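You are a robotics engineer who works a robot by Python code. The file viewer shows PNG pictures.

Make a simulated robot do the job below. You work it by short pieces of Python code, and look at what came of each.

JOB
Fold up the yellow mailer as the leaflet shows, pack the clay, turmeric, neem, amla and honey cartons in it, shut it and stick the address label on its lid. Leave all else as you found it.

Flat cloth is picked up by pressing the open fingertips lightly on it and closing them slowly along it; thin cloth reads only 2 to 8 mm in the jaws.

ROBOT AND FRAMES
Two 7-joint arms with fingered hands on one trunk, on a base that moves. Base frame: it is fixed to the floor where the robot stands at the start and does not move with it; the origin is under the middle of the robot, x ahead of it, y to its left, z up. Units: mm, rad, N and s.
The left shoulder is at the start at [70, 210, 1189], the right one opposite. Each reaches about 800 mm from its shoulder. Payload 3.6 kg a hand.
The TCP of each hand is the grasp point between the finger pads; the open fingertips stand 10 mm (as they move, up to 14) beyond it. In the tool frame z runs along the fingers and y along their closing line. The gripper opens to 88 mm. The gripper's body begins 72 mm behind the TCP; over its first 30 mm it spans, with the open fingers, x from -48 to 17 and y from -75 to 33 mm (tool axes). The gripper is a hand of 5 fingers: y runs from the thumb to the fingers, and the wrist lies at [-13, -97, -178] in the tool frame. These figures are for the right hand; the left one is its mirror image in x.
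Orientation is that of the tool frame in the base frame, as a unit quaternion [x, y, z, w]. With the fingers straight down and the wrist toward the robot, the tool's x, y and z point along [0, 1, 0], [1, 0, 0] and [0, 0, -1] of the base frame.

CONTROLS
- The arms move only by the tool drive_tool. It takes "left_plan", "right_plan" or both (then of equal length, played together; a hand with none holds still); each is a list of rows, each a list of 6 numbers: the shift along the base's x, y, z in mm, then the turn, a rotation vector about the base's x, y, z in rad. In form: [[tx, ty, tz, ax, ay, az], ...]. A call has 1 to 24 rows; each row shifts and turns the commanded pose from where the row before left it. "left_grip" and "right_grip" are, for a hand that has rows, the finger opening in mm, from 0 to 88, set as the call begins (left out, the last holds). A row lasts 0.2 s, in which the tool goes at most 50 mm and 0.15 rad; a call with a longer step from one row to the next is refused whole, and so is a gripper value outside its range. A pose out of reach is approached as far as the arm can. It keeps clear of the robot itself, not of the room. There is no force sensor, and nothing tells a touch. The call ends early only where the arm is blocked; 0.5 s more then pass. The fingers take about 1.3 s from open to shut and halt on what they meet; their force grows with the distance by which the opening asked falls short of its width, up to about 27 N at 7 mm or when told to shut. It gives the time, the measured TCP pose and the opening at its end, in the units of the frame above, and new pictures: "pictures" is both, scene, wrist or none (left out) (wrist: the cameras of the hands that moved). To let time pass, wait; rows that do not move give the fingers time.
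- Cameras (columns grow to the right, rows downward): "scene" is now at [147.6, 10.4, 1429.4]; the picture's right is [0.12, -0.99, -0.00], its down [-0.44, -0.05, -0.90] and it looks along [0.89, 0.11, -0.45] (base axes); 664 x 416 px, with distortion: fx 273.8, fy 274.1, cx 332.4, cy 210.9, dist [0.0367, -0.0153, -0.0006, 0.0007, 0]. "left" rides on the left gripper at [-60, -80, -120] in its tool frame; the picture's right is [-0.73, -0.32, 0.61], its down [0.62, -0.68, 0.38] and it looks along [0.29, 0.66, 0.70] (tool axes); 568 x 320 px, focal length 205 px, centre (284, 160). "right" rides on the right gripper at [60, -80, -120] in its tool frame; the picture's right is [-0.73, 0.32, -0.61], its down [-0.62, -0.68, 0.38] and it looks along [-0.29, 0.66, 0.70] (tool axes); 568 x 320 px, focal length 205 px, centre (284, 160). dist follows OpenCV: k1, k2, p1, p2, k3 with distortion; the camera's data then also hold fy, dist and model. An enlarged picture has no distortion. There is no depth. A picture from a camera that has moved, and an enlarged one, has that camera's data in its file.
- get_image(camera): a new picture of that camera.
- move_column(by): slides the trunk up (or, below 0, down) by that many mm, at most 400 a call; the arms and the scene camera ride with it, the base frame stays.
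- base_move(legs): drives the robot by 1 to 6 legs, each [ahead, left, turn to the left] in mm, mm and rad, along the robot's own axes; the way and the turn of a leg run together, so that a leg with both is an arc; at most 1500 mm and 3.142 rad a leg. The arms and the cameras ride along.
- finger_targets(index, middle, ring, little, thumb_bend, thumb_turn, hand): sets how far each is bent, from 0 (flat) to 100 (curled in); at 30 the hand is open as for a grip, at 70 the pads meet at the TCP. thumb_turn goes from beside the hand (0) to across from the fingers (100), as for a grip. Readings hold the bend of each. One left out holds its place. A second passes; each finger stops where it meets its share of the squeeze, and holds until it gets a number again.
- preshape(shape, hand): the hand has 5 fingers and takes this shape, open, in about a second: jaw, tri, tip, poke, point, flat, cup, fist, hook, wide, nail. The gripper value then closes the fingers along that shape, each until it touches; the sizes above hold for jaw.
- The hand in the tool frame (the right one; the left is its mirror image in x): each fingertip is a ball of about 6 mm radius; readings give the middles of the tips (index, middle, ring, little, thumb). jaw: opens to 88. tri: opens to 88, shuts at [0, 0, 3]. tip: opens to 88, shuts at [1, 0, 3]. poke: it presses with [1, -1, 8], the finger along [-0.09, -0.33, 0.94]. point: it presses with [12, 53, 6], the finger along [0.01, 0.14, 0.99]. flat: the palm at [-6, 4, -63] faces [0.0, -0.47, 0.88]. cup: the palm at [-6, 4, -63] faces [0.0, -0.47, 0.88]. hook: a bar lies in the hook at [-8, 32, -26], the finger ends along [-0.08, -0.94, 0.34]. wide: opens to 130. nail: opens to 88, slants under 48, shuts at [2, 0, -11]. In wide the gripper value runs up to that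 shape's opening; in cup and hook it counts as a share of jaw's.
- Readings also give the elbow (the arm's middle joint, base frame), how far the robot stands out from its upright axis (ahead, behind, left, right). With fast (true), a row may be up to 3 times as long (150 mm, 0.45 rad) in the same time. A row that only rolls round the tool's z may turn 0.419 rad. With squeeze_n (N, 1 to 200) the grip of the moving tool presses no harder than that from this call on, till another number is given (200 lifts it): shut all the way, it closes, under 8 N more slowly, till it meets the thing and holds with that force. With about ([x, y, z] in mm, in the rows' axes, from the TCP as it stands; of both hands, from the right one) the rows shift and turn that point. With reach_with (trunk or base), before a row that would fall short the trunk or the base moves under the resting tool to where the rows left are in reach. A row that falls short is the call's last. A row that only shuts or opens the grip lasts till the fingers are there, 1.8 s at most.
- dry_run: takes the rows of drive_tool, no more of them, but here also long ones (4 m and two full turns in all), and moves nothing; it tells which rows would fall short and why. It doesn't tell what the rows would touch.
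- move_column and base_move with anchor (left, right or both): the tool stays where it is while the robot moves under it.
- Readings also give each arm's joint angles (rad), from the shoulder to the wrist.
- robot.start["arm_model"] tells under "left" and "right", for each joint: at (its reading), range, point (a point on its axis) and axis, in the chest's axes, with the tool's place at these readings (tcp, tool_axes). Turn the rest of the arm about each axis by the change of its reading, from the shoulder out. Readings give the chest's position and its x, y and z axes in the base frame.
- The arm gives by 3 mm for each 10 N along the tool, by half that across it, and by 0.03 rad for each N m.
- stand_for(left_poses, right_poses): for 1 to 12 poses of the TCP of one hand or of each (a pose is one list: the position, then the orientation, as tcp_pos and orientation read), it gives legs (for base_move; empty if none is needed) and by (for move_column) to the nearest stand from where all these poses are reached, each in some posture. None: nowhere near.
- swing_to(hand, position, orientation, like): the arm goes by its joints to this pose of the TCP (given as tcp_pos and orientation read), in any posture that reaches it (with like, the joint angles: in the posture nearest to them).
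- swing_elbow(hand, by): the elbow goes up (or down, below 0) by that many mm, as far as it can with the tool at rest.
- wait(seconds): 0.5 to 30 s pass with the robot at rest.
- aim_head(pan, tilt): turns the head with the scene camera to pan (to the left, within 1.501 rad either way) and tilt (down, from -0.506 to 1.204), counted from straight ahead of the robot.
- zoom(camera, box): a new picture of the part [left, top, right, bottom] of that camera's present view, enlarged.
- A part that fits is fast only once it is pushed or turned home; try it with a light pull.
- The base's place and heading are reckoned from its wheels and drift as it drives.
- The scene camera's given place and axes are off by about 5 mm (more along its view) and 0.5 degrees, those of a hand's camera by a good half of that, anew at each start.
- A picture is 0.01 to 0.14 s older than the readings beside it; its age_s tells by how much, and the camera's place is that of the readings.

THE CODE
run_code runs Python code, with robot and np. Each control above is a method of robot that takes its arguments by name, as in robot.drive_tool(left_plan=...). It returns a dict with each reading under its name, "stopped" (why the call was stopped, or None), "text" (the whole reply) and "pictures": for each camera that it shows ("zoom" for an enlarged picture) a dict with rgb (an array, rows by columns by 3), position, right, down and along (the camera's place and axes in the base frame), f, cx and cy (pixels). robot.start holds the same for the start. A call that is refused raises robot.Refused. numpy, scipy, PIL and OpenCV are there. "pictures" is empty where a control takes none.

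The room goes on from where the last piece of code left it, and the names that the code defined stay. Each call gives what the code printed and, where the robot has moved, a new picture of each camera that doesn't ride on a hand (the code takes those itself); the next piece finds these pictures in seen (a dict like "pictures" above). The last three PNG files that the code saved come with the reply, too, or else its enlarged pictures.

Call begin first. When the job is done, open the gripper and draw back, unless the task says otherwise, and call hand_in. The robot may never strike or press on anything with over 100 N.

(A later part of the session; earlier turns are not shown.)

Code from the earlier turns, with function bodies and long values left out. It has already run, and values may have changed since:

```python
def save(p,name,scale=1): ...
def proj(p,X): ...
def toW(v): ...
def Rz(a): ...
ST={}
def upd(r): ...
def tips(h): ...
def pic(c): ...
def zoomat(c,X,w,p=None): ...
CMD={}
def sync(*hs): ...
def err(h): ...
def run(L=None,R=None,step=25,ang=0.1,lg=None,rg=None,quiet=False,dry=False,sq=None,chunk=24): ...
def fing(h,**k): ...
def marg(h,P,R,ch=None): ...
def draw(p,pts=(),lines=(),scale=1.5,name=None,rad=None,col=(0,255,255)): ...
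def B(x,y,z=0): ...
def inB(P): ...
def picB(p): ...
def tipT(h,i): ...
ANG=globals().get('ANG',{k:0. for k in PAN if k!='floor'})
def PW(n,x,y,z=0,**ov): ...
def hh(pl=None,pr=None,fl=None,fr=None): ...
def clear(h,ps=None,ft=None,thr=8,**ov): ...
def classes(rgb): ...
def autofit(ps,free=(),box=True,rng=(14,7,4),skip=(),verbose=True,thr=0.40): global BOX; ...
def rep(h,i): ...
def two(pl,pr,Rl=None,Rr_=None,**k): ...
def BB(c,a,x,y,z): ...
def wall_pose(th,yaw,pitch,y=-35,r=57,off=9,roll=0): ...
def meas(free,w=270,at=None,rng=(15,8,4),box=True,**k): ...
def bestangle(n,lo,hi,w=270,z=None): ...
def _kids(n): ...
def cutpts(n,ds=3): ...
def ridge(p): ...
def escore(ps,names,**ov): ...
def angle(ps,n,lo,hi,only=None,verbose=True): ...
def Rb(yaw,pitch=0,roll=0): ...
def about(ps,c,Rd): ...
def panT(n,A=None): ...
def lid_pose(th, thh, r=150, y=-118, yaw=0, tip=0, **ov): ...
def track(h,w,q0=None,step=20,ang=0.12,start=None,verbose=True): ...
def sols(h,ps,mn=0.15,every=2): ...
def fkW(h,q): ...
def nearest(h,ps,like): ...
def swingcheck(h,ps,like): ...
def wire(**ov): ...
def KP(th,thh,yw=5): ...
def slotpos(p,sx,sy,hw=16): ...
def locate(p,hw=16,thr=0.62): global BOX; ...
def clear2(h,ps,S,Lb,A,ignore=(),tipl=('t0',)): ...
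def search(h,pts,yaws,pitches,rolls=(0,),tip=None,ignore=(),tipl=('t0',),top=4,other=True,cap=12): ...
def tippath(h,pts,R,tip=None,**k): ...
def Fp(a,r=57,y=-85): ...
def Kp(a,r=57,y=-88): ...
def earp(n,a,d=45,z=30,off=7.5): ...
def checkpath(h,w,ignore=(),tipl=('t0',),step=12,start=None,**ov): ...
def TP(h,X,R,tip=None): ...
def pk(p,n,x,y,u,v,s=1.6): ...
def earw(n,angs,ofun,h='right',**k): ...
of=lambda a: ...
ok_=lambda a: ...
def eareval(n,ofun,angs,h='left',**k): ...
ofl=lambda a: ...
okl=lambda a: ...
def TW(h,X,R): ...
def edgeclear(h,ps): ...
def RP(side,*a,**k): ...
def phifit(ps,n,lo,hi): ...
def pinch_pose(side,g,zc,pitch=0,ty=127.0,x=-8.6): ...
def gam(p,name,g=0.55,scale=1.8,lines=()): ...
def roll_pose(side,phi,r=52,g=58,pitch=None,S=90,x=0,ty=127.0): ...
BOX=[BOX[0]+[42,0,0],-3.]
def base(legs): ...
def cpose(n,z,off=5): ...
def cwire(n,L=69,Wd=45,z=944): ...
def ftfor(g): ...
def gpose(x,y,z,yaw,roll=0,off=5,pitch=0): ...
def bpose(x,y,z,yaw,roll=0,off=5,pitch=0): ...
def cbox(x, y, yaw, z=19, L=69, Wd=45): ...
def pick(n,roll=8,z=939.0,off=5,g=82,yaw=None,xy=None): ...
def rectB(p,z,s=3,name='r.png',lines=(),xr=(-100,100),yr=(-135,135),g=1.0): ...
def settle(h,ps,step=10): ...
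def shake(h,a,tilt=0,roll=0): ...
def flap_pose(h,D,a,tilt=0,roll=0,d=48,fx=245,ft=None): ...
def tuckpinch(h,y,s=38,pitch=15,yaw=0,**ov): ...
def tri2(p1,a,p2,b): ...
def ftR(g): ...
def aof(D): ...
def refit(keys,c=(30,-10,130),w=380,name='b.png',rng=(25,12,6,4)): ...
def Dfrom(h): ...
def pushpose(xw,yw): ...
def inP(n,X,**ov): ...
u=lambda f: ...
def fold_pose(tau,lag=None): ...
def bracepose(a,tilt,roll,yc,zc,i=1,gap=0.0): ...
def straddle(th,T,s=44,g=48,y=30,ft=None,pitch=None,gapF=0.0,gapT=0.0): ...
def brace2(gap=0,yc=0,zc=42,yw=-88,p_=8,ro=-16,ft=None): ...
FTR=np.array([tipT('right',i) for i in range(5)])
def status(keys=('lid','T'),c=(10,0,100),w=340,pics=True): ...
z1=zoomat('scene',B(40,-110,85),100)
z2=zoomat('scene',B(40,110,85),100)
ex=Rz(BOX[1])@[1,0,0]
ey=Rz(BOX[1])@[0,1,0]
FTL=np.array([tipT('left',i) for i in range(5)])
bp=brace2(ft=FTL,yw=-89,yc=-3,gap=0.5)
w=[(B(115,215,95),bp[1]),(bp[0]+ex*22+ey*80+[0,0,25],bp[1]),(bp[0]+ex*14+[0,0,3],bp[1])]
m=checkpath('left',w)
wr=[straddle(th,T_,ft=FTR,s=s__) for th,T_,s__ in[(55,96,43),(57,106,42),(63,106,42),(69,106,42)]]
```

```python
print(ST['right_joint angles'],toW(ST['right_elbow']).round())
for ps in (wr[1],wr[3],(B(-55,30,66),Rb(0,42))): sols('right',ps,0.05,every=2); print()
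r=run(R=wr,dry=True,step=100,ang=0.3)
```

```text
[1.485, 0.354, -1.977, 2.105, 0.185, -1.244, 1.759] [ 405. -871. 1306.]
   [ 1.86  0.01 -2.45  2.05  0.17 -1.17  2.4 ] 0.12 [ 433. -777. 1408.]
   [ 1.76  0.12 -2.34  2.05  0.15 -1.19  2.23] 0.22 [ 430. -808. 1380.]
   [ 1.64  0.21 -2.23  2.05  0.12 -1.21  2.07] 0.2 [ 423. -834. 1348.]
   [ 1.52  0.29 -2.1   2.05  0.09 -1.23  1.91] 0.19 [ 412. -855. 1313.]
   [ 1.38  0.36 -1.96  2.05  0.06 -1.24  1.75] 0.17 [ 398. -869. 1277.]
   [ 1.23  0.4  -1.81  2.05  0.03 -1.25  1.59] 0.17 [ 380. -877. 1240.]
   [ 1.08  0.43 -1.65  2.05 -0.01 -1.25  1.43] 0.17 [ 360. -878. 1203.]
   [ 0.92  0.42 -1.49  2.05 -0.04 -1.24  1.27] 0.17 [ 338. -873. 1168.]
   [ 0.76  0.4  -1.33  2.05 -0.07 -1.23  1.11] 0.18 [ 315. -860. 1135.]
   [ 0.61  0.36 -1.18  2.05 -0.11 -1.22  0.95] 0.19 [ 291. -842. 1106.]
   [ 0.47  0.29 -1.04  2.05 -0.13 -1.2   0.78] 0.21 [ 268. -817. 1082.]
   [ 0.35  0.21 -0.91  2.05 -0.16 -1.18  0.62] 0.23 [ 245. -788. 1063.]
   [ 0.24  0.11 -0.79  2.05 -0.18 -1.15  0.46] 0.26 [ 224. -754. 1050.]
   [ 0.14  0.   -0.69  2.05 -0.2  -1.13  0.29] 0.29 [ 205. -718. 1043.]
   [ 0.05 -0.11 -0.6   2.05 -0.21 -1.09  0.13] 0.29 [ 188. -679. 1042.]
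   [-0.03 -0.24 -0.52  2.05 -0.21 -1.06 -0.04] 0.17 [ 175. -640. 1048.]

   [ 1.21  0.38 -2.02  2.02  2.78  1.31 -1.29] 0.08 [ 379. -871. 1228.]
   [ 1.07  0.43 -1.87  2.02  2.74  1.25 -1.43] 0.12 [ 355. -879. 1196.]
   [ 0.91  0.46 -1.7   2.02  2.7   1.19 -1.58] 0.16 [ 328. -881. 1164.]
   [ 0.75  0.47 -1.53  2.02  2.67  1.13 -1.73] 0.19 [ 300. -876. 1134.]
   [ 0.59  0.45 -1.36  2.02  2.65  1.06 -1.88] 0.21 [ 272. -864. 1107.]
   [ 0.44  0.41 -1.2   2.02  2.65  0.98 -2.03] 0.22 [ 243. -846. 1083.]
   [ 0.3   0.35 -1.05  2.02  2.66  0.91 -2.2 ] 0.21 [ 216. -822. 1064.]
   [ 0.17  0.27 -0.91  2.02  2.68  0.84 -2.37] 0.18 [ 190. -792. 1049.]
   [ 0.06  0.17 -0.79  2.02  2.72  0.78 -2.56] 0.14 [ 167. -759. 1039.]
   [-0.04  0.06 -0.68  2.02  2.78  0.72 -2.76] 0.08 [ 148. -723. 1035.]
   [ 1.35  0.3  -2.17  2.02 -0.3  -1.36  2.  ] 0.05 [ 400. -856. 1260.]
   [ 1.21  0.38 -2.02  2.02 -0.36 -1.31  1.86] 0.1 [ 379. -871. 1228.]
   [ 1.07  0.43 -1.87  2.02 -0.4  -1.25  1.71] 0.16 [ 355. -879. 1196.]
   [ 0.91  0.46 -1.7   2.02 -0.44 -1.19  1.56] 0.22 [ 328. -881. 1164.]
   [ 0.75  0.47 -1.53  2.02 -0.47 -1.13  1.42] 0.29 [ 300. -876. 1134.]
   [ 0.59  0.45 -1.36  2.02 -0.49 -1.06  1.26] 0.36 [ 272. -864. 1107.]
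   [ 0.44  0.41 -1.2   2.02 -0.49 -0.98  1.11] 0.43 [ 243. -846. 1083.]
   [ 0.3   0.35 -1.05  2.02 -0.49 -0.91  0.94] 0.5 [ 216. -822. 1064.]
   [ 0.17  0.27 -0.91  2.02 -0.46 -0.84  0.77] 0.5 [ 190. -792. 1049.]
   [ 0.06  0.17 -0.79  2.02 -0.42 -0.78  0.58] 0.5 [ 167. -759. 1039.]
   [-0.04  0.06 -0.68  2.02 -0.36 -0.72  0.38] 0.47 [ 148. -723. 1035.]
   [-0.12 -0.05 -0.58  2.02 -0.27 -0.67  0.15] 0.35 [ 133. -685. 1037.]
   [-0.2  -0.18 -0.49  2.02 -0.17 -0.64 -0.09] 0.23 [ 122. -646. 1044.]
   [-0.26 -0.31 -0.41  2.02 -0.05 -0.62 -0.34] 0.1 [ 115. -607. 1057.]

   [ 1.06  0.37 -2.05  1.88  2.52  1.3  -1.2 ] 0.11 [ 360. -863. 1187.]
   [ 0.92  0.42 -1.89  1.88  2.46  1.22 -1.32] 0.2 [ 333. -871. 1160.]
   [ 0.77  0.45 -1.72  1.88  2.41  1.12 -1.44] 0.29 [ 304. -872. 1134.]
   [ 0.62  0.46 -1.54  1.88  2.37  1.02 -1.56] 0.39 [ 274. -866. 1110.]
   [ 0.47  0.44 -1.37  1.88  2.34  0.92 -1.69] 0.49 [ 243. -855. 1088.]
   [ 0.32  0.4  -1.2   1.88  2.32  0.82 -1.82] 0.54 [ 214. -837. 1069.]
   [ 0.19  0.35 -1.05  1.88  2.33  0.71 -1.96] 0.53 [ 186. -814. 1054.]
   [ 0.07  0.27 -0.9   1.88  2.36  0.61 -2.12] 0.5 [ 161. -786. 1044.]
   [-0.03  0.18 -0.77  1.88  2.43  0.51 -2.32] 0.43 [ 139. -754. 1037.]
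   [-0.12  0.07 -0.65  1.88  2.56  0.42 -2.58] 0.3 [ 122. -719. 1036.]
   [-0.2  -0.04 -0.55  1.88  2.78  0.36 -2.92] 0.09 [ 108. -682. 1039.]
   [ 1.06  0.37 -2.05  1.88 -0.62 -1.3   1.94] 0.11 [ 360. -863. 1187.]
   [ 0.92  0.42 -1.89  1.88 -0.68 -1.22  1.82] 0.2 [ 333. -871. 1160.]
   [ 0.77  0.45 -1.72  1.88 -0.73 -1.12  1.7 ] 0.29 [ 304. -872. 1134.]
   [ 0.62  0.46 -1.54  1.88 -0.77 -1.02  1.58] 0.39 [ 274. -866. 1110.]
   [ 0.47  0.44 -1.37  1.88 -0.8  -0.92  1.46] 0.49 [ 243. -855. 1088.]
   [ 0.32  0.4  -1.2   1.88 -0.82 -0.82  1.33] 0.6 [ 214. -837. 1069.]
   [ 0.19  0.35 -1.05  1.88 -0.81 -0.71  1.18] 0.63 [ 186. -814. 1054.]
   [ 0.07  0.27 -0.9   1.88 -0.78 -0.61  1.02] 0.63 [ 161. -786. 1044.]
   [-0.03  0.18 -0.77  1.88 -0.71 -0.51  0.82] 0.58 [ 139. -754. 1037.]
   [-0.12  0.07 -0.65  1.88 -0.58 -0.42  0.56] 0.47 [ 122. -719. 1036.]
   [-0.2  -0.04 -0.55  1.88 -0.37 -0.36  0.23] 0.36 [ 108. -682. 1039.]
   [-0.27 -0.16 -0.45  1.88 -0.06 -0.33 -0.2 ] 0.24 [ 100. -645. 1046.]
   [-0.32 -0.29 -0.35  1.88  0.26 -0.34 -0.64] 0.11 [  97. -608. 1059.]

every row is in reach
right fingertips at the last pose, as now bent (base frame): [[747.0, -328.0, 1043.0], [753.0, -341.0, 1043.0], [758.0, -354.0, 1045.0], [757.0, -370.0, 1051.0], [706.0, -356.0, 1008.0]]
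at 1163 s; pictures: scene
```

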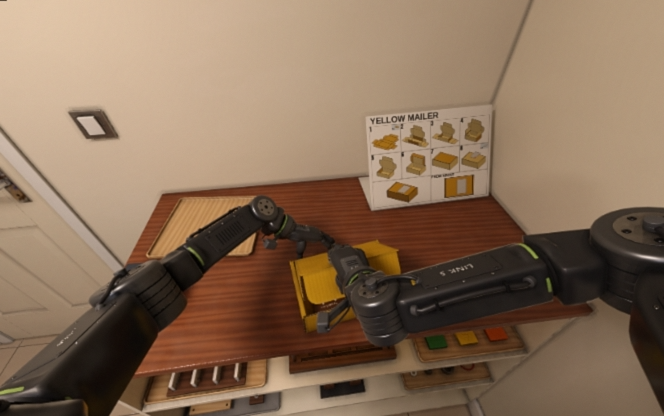

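```python
r=upd(robot.swing_elbow(hand='right',by=-190)); print(r['stopped'],ST['right_joint angles'],toW(ST['right_elbow']).round(),err('right'))
sync(); 
wr=[straddle(th,T_,ft=FTR,s=s__) for th,T_,s__ in[(53,92,45),(55,99,44),(56.5,106,43)]]
run(R=wr,step=4,ang=0.04); print(ST['right_joint angles'])
ANG.update(lid=56,T=104); status(keys=('lid',),c=(-10,0,80),w=300)
z1=zoomat('scene',B(-70,95,85),100); gam(z1,'a.png',0.7,1.6,lines=wire())
```

```text
None [0.677, 0.36, -1.176, 2.103, 0.0, -1.319, 0.932] [ 304. -848. 1122.] (array([-0.255, -0.408,  0.056]), array([-0.06 ,  0.109,  0.009]))
right at [ 588.3 -554.7 1055.5] err [-1.1 -0.5  0.2] [-0.1 -0.1  0.1]
[0.62, 0.37, -1.204, 2.066, -0.14, -1.222, 0.979]
BOX [ 637.3 -575.8  922.2] 10.23 {'lid': 55.1} n 214 med 0.27
thumb in T [ 48.2  29.  -11.3] fingers in lid [array([-29.9,  34.4,  -2. ]), array([-30.9,  20.7,  -3.2]), array([-28.1,   6.2,  -5. ])] err [-1.1 -0.5  0.2]
at 1173 s; pictures: scene, b.png, c.png, a.png
```

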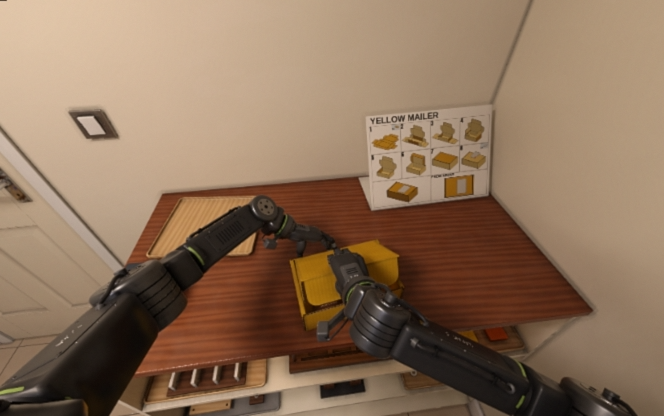

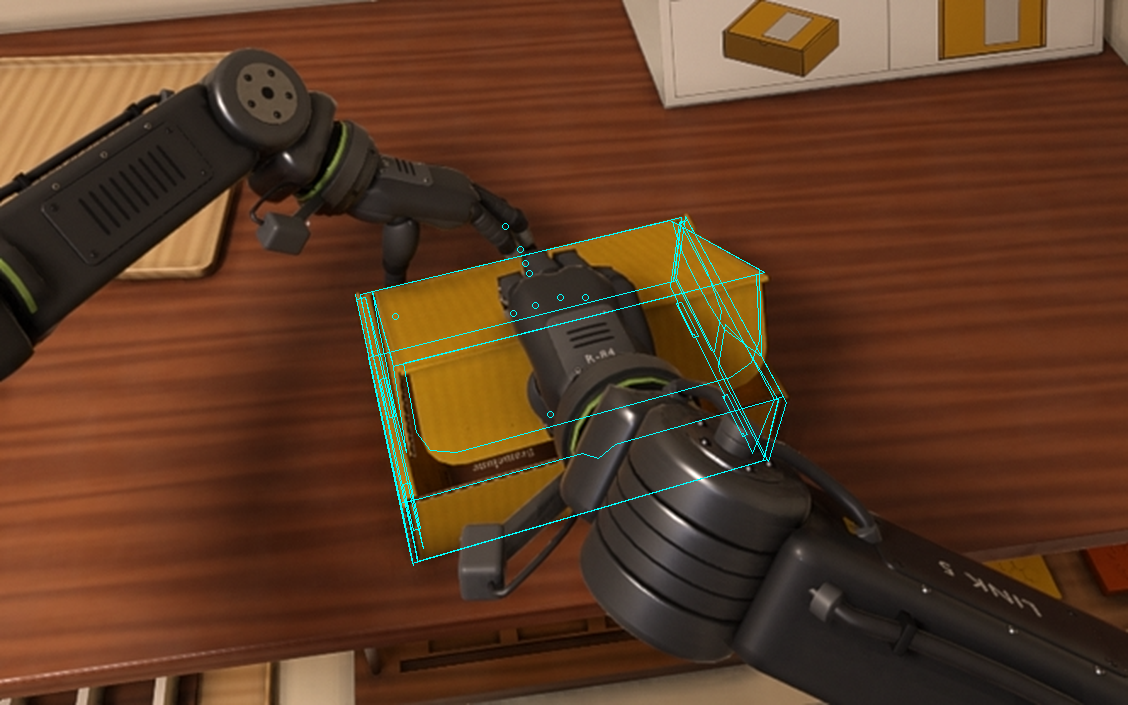

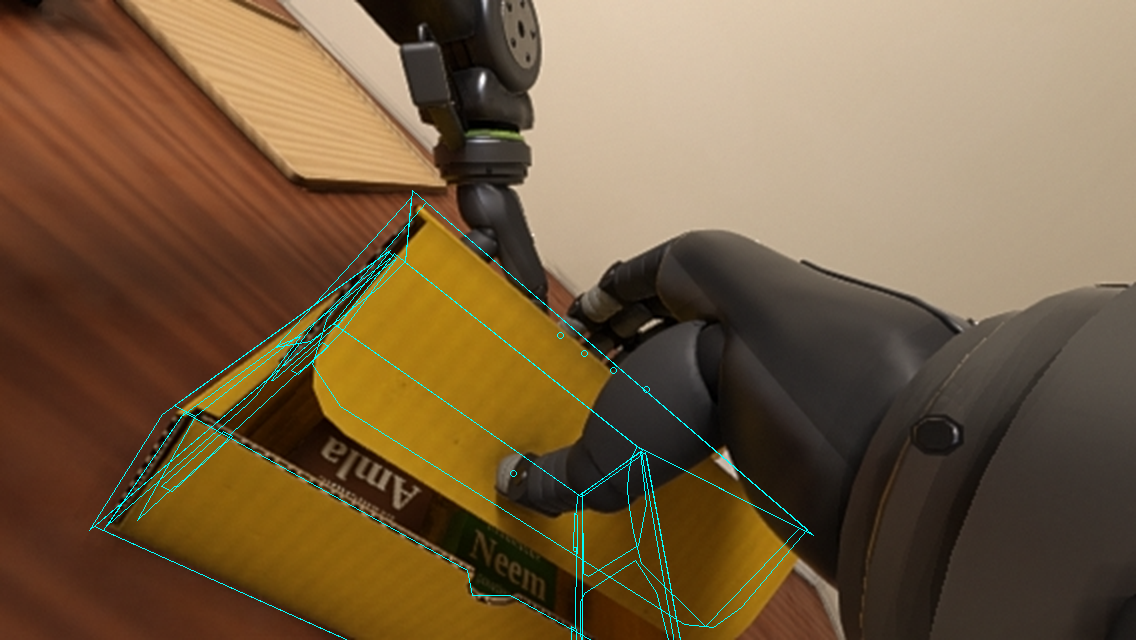

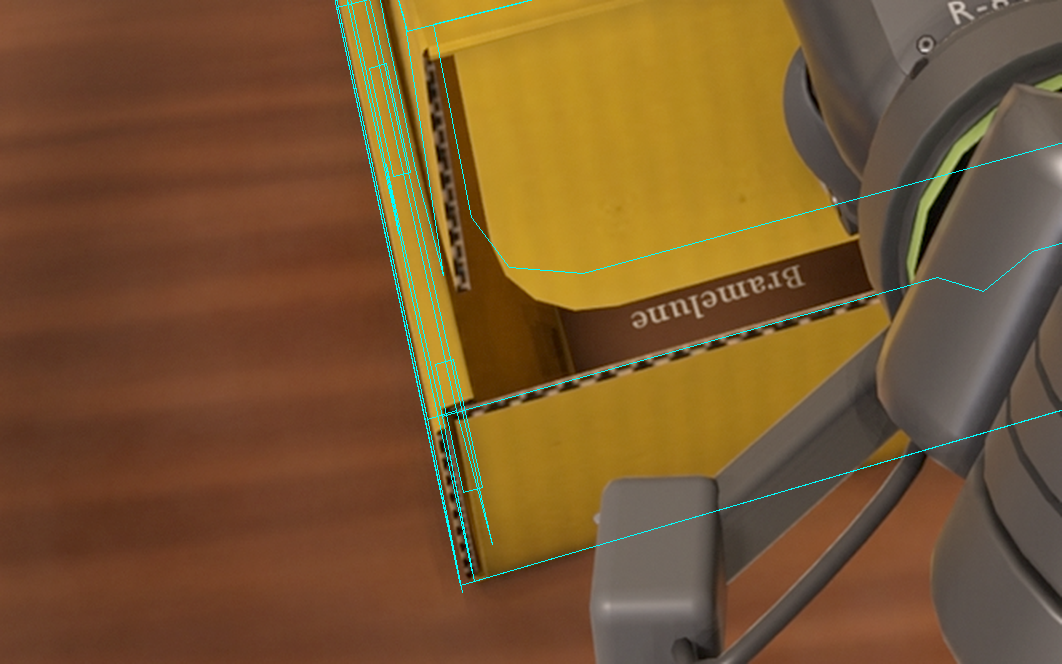

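```python
wr=[straddle(th,T_,ft=FTR,s=s__) for th,T_,s__ in[(57,108,43),(58.5,110,43),(61,110,43)]]
run(R=wr,step=3,ang=0.04); print(ST['right_joint angles'])
ANG.update(lid=62,T=107); z=refit([],c=(-10,0,80),w=300)
tp=tips('right'); print('thumb in T',(inP('T',tp[4])-[297,0,0]).round(1),'fingers in lid',[(inP('lid',X)-[297,0,0]).round(1) for X in tp[:3]],'err',err('right')[0].round(1),inB(tp[4]).round(1),inB(PW('T',362,0,0)).round(1))
z1=zoomat('scene',B(-70,85,80),100); gam(z1,'a.png',0.7,1.6,lines=wire())
draw(pic('right'),scale=2,name='c.png')
```

```text
right at [ 589.8 -554.7 1044.2] err [-0.8 -0.6 -0.1] [-0.1 -0.   0.1]
[0.569, 0.382, -1.218, 2.04, -0.258, -1.136, 1.026]
BOX [ 637.8 -575.7  922.2] 10.17 {} n 240 med 0.41
thumb in T [41.  28.8 -8.6] fingers in lid [array([-35.8,  34.1,  -8.1]), array([-35.8,  20.6,  -8.3]), array([-34.2,   5.9, -11.1])] err [-0.8 -0.6 -0.1] [-69.5  28.8 105.7] [-66.2  -0.   80.4]
at 1176 s; pictures: scene, b.png, a.png, c.png
```

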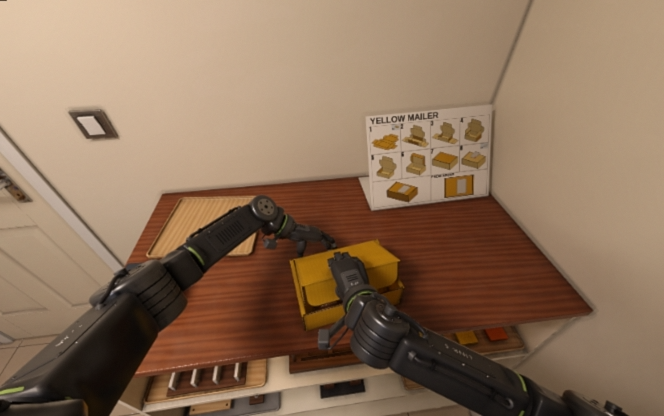

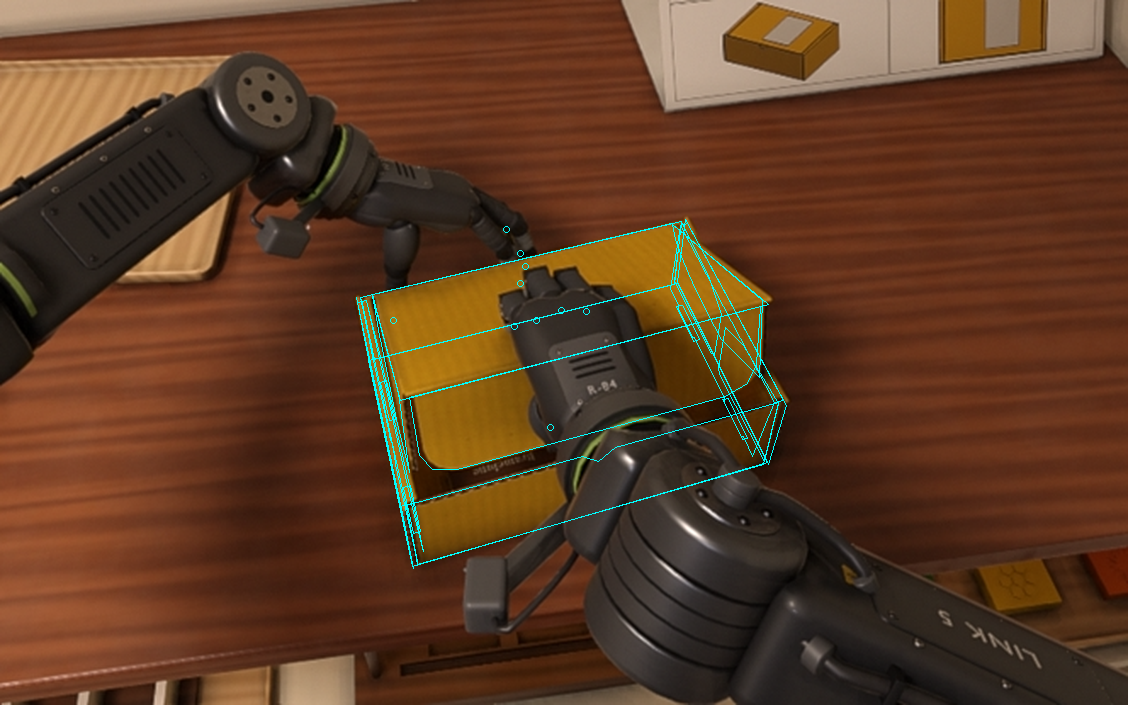

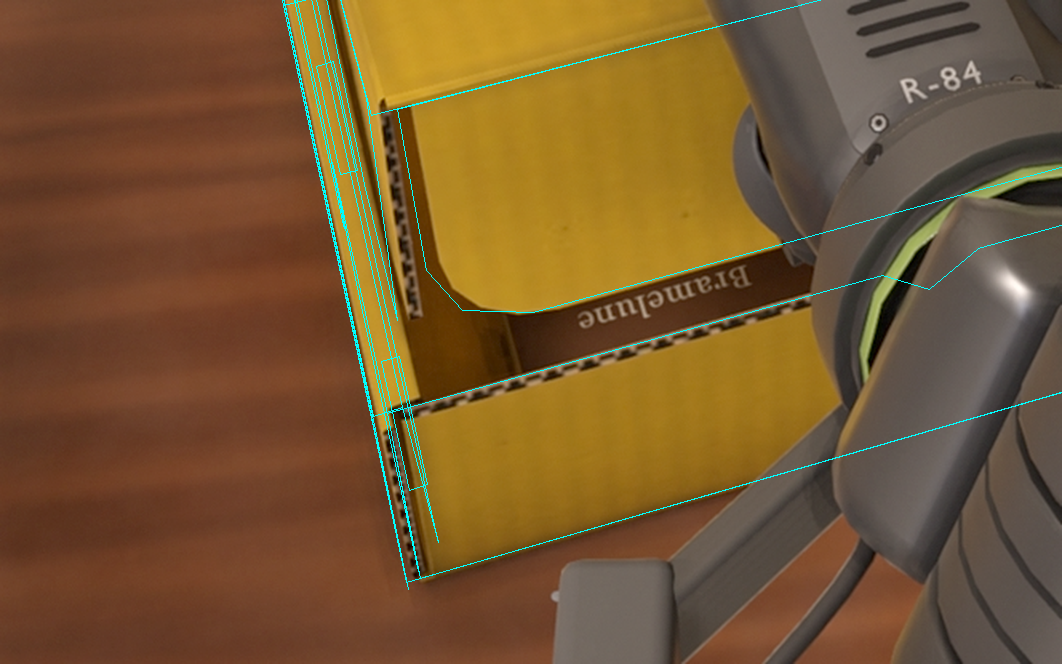

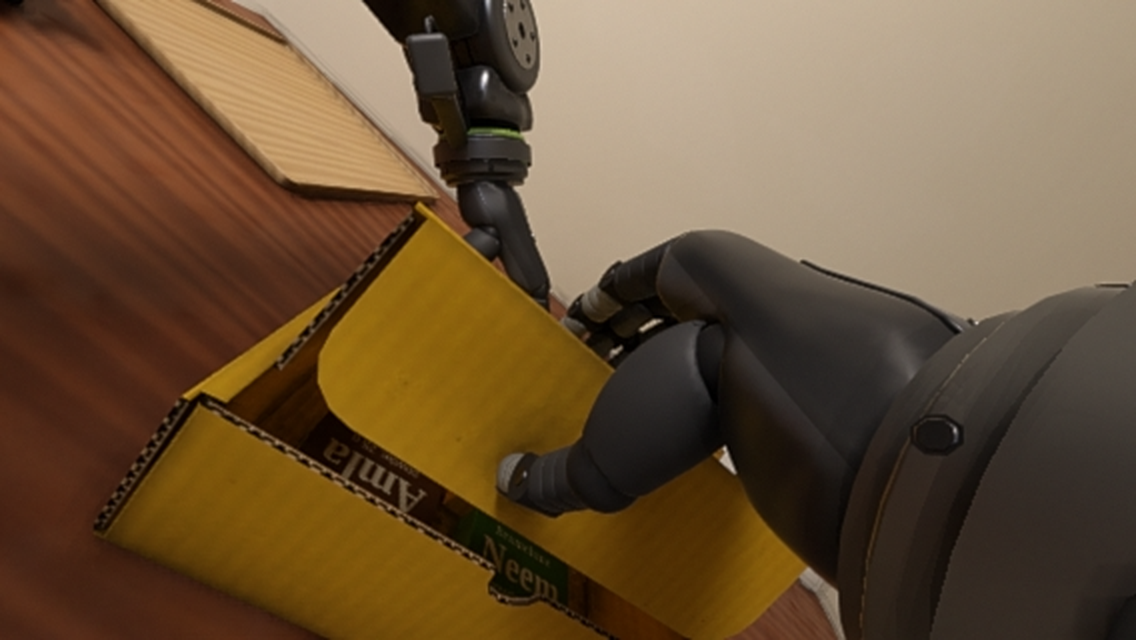

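```python
wr=[straddle(th,T_,ft=FTR,s=s__) for th,T_,s__ in[(64,109.5,43),(67,108,42.5),(70,106,42)]]
print(inB(wr[-1][0]+wr[-1][1]@FTR[4]).round(1))
run(R=wr,step=3,ang=0.04); print(ST['right_joint angles'])
ANG.update(lid=71,T=103); z=refit([],c=(-10,0,80),w=300)
tp=tips('right'); print('thumb in T',(inP('T',tp[4])-[297,0,0]).round(1),'fingers in lid',[(inP('lid',X)-[297,0,0]).round(1) for X in tp[:3]],'err',err('right')[0].round(1),inB(tp[4]).round(1),inB(PW('T',362,0,0)).round(1))
z1=zoomat('scene',B(-70,85,80),100); gam(z1,'a.png',0.7,1.6)
draw(pic('right'),scale=2,name='c.png')
```

```text
[-72.7  30.   83.9]
right at [ 580.2 -557.1 1026.9] err [-2.1 -1.5  0.7] [-0.1  0.2  0. ]
[0.452, 0.415, -1.232, 2.009, -0.532, -0.986, 1.152]
BOX [ 638.1 -575.6  922.2] 10.26 {} n 250 med 0.46
thumb in T [ 39.2  28.2 -10.1] fingers in lid [array([-33.3,  33.3,  -9.8]), array([-33.8,  19.1, -10.8]), array([-30.4,   5.1, -11.7])] err [-2.1 -1.5  0.7] [-77.2  28.2  85. ] [-70.5  -0.   58.1]
at 1179 s; pictures: scene, b.png, a.png, c.png
```

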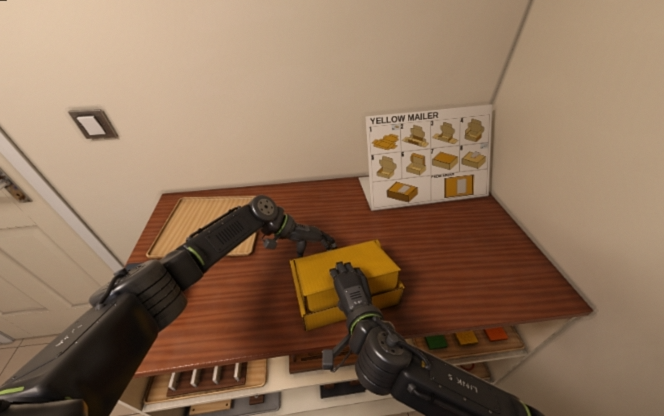

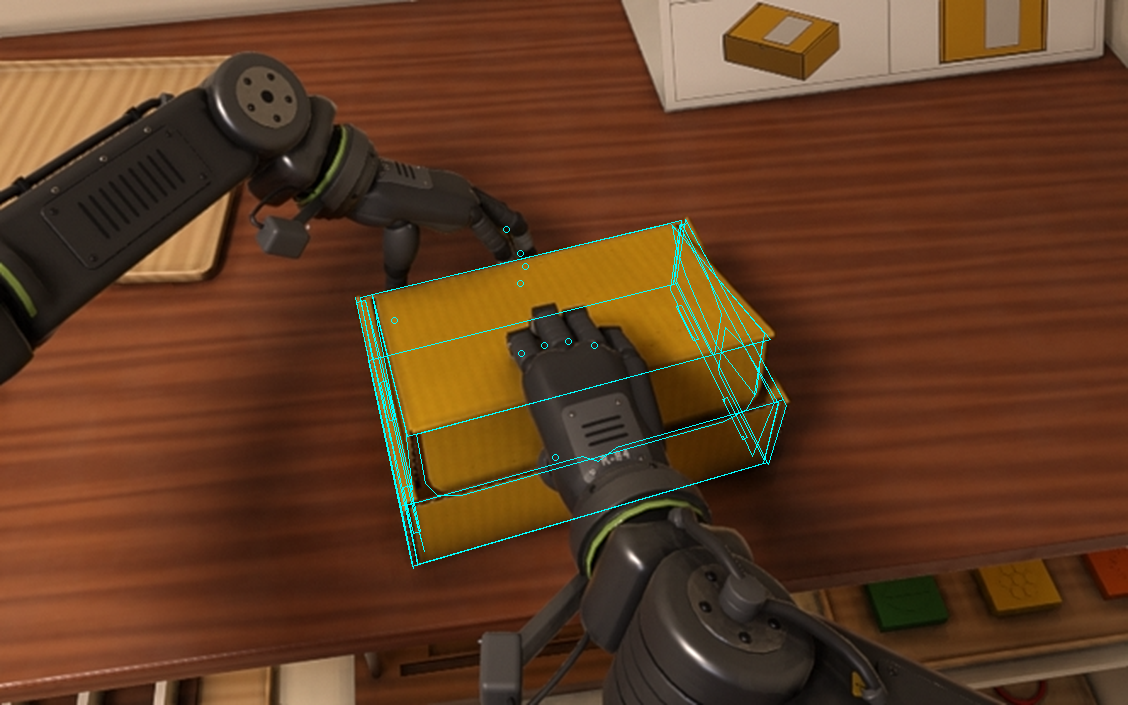

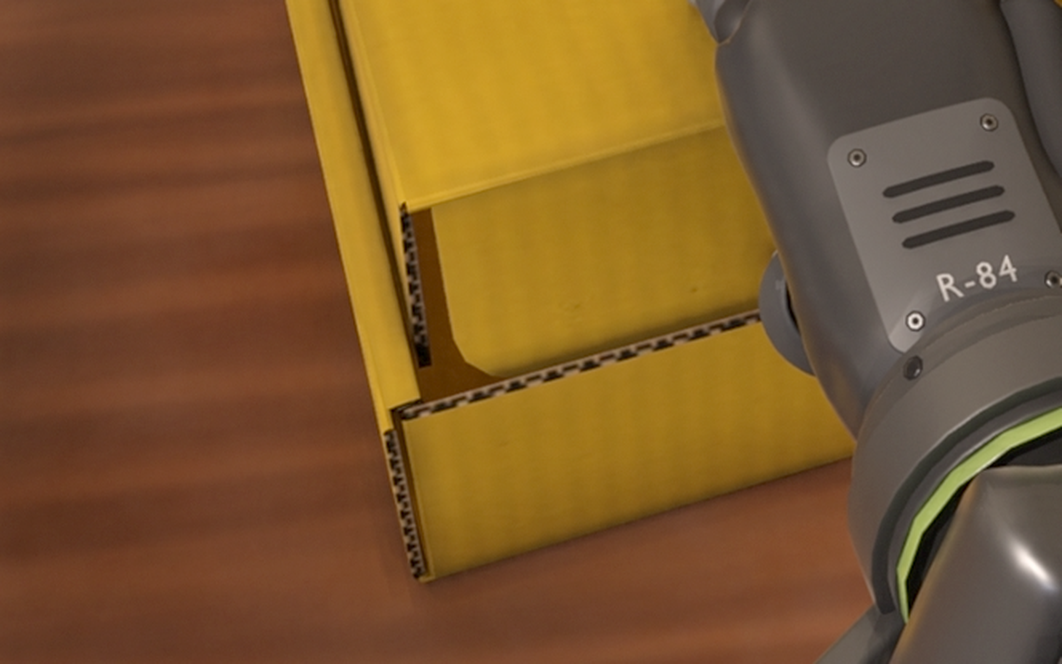

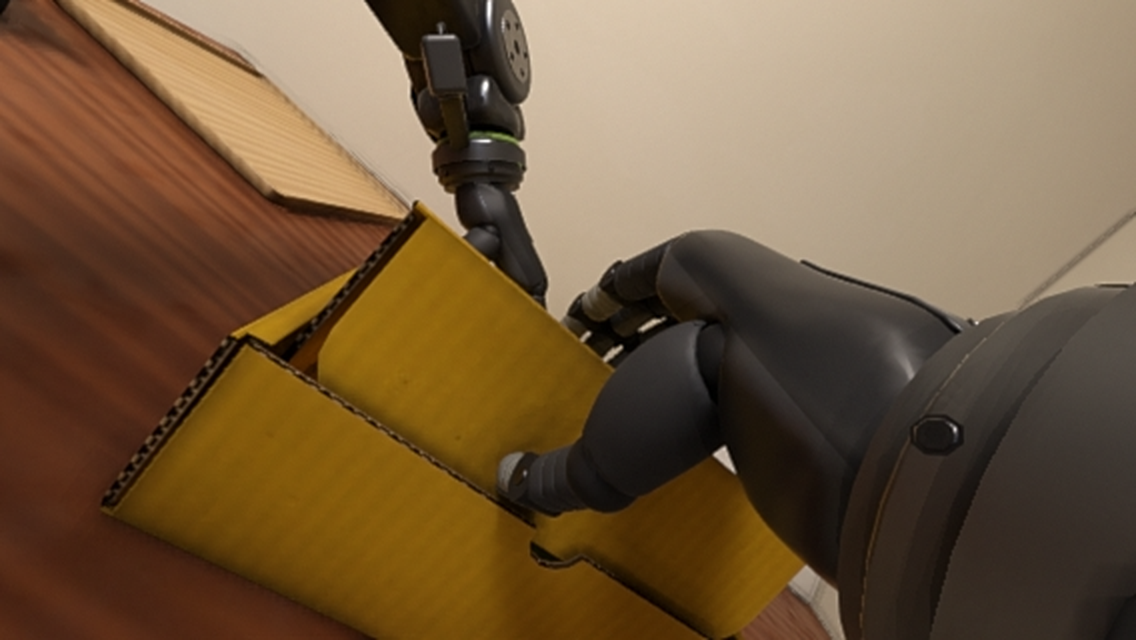

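```python
fing('right',thumb_bend=30); print([tipT('right',i).round(0) for i in range(5)])
draw(pic('right'),scale=2,name='a.png')
FT2=np.array([tipT('right',i) for i in range(5)]); tf=(FT2[0]+FT2[1])/2
def lidpush(th,a=33,y=27,pitch=39,dz=0):
    R=Rb(0,pitch); return (PW('lid',297-a,y,-7.5,lid=th)-R@tf+[0,0,dz],R)
print((lidpush(70)[0]-CMD['right'][0]).round(1))
w=[lidpush(t) for t in(74,79,84)]
for t,ps in zip((74,79,84,90),w+[lidpush(90)]): print(t,clear('right',ps,thr=12,lid=t,T=95),round(marg('right',*ps),2))
run(R=w,step=4,ang=0.04)
ANG.update(lid=84,T=92); z=refit(['lid'],c=(-10,0,60),w=300); print(err('right'))
draw(pic('right'),scale=2,name='c.png')
```

```text
[array([ 5., 30.,  3.]), array([-9., 31.,  3.]), array([-23.,  30.,  -0.]), array([-36.,  25., -10.]), array([ -4., -51.,   0.])]
[-2.3 -0.7 -0.9]
74 {'lid': (1.1, 't0')} 0.53
79 {'lid': (1.1, 't0')} 0.54
84 {'lid': (1.1, 't0')} 0.57
90 {'lid': (1.1, 't0')} 0.6
right at [ 571.9 -559.5  999.2] err [ 0.5 -1.6  1. ] [-0.1 -0.2  0.1]
BOX [ 637.4 -575.6  922.2] 10.46 {'lid': 84.0} n 256 med 0.54
(array([ 0.461, -1.636,  0.965]), array([-0.137, -0.234,  0.149]))
at 1182 s; pictures: scene, a.png, b.png, c.png
```

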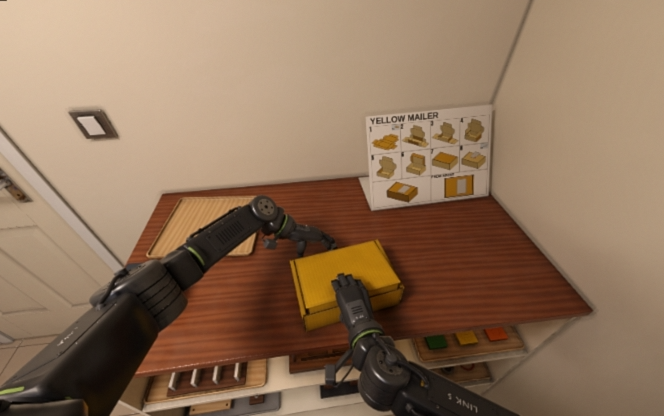

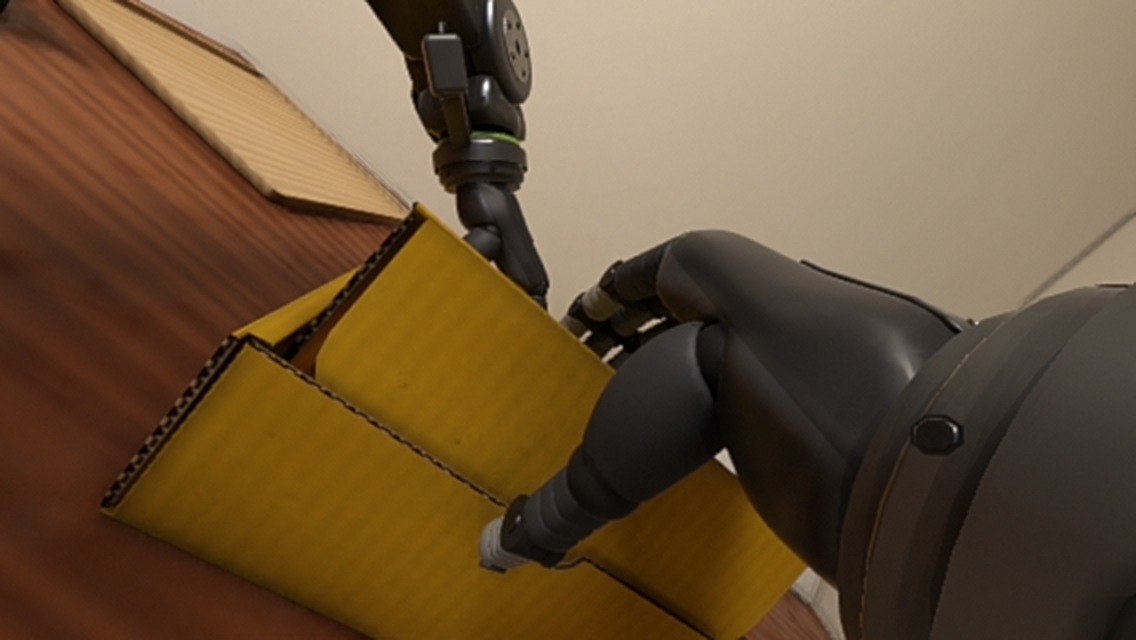

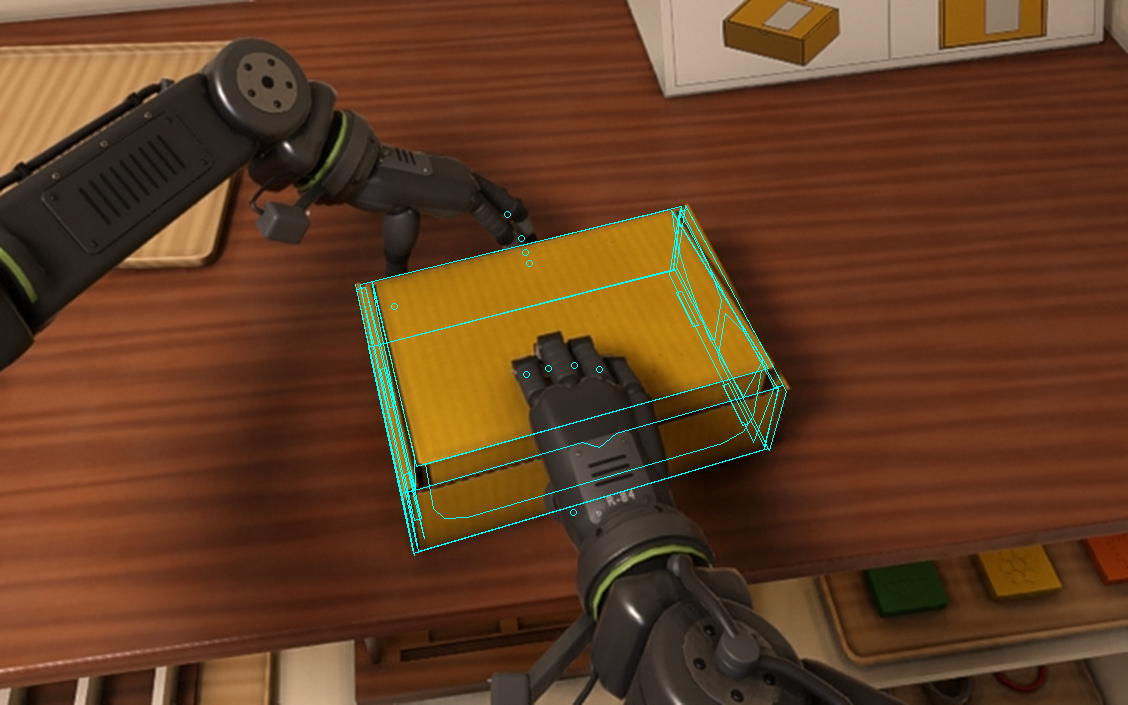

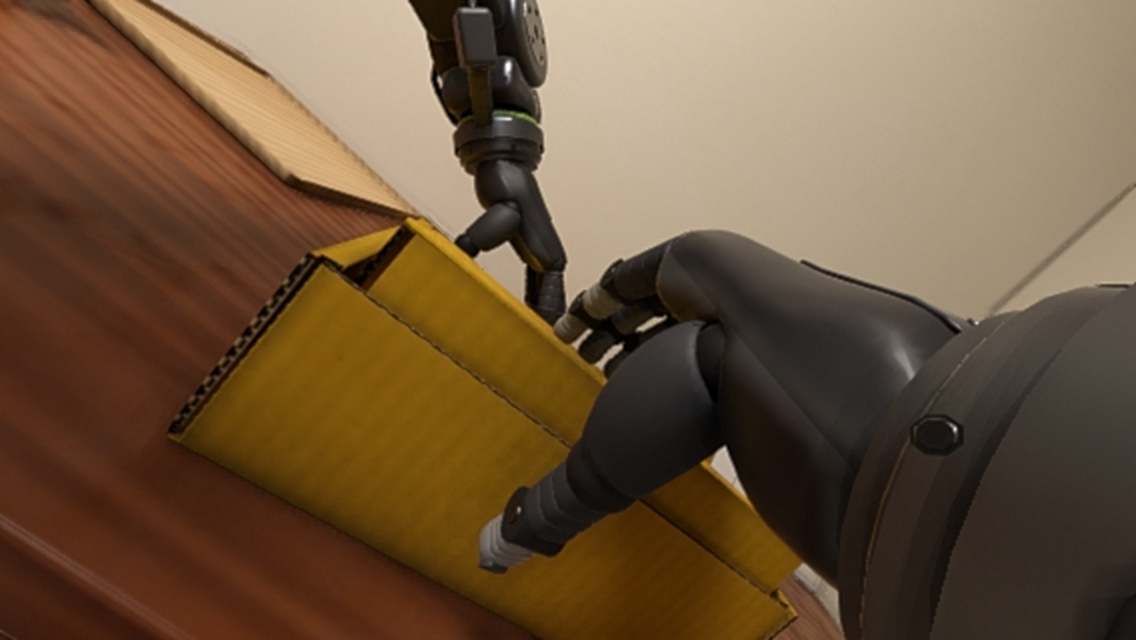

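```python
run(R=[lidpush(87),lidpush(90),lidpush(91.5)],step=2.5,ang=0.04); print(err('right'),[inB(X).round(1) for X in tips('right')[:3]])
upd(robot.wait(seconds=2))
draw(pic('right'),scale=2,name='a.png')
run(R=[lidpush(88),lidpush(80)],step=4); run(R=[(CMD['right'][0]+[-15,-10,30],CMD['right'][1])],step=15)
ANG.update(lid=89,T=90); z=refit(['lid'],c=(-10,0,60),w=260); 
draw(pic('right'),scale=2,name='c.png')
```

```text
right at [ 569.7 -557.8  983.8] err [0.9 0.7 0.7] [-0.3 -0.2 -0.2]
(array([0.94 , 0.675, 0.717]), array([-0.26 , -0.199, -0.191])) [array([-37.4,  35.1,  78.3]), array([-36.2,  20.1,  78.2]), array([-40.2,   6.4,  81. ])]
right at [ 572.8 -557.  1004.8] err [ 0.4  0.9 -1.4] [-0.2  0.   0. ]
right at [ 556.7 -568.1 1035.2] err [-0.7 -0.2 -1. ] [-0.1  0.1  0. ]
BOX [ 637.  -575.7  922.2] 10.31 {'lid': 89.0} n 241 med 0.41
at 1189 s; pictures: scene, a.png, b.png, c.png
```

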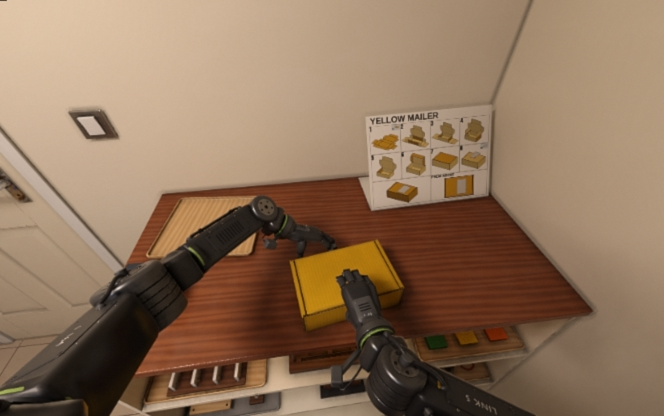

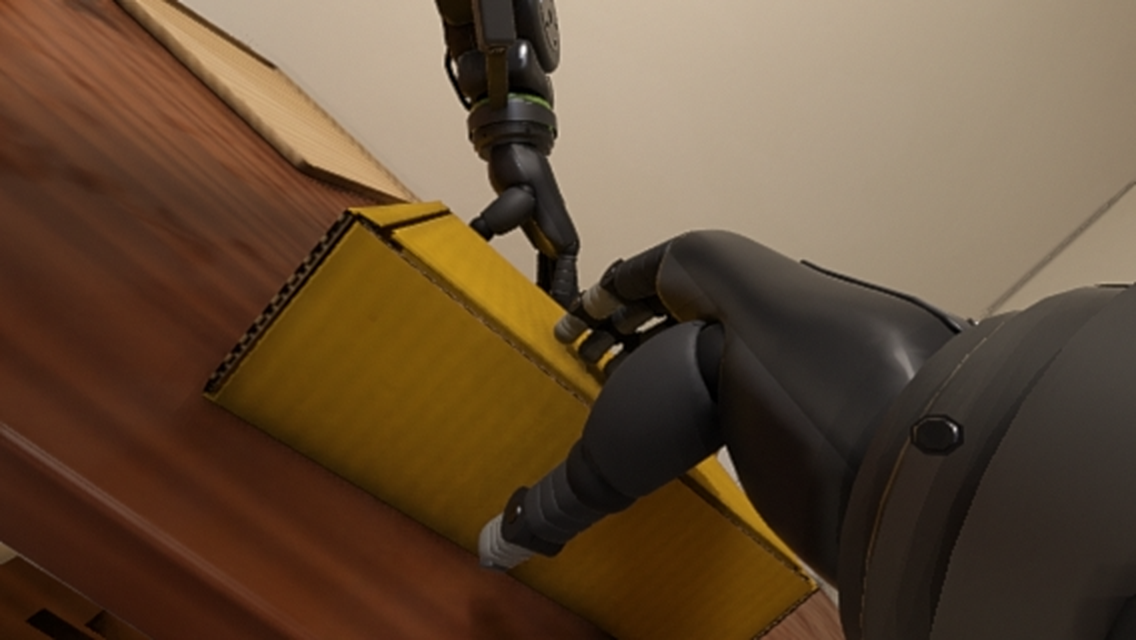

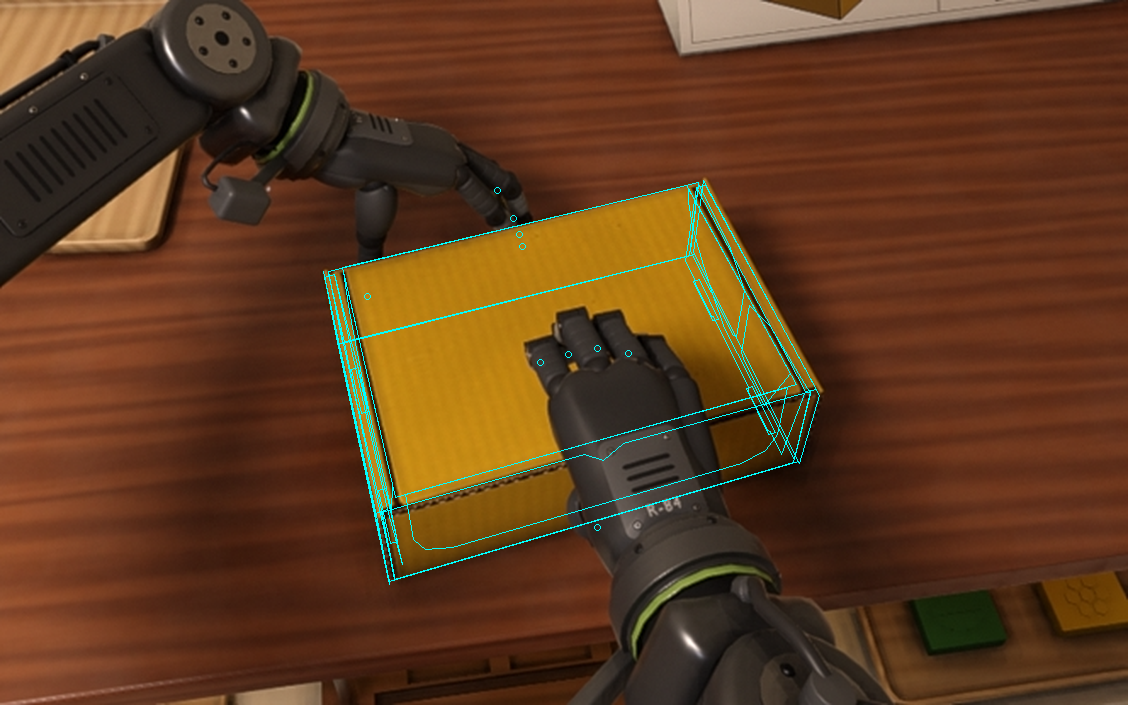

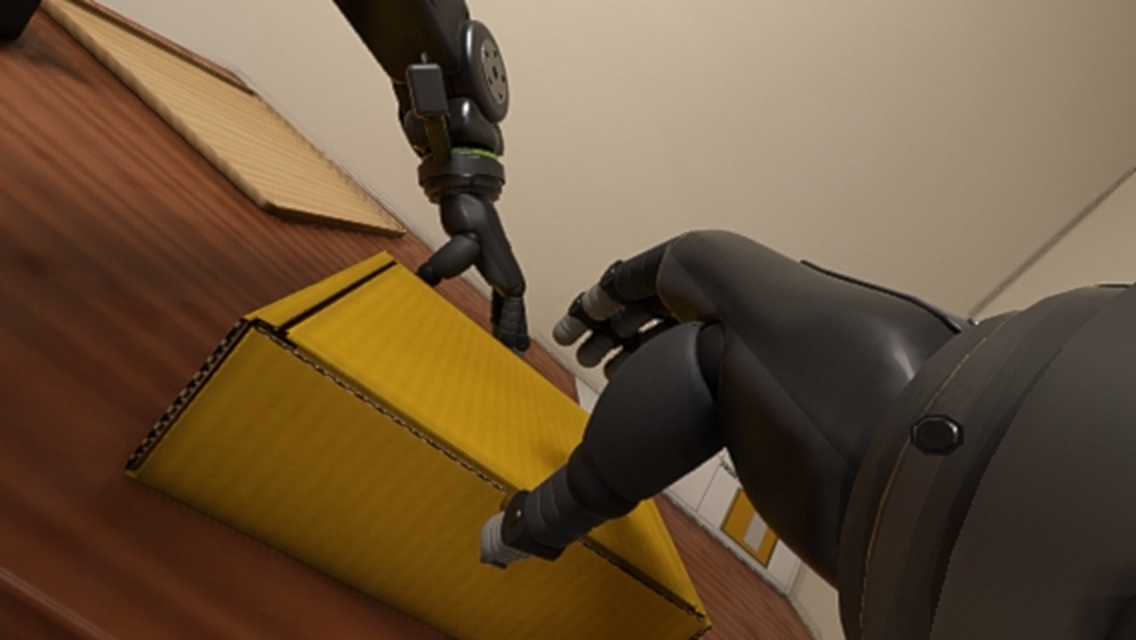

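```python
bpn=CMD['left']
run(L=[(bpn[0]+ex*14+[0,0,8],bpn[1]),(bpn[0]+ex*18+ey*60+[0,0,70],bpn[1]),(B(60,215,135),Rb(-88,8,-10))],step=20)
run(R=[(B(-125,-60,115),Rb(5,42))],step=20)
z=zoomat('scene',B(0,0,60),190); save(z,'a.png')
zr=zoomat('right',B(-75,100,70),130); save(zr,'b.png')
zl_=zoomat('left',B(-20,110,70),200); save(zl_,'c.png')
```

```text
left at [ 655.8 -353.3 1057.6] err [-1.7  0.2  0.4] [ 0.1 -0.2 -0. ]
right at [ 524.9 -655.8 1037.5] err [0.1 1.3 0.3] [-0.  -0.2  0. ]
at 1194 s; pictures: scene, a.png, b.png, c.png
```

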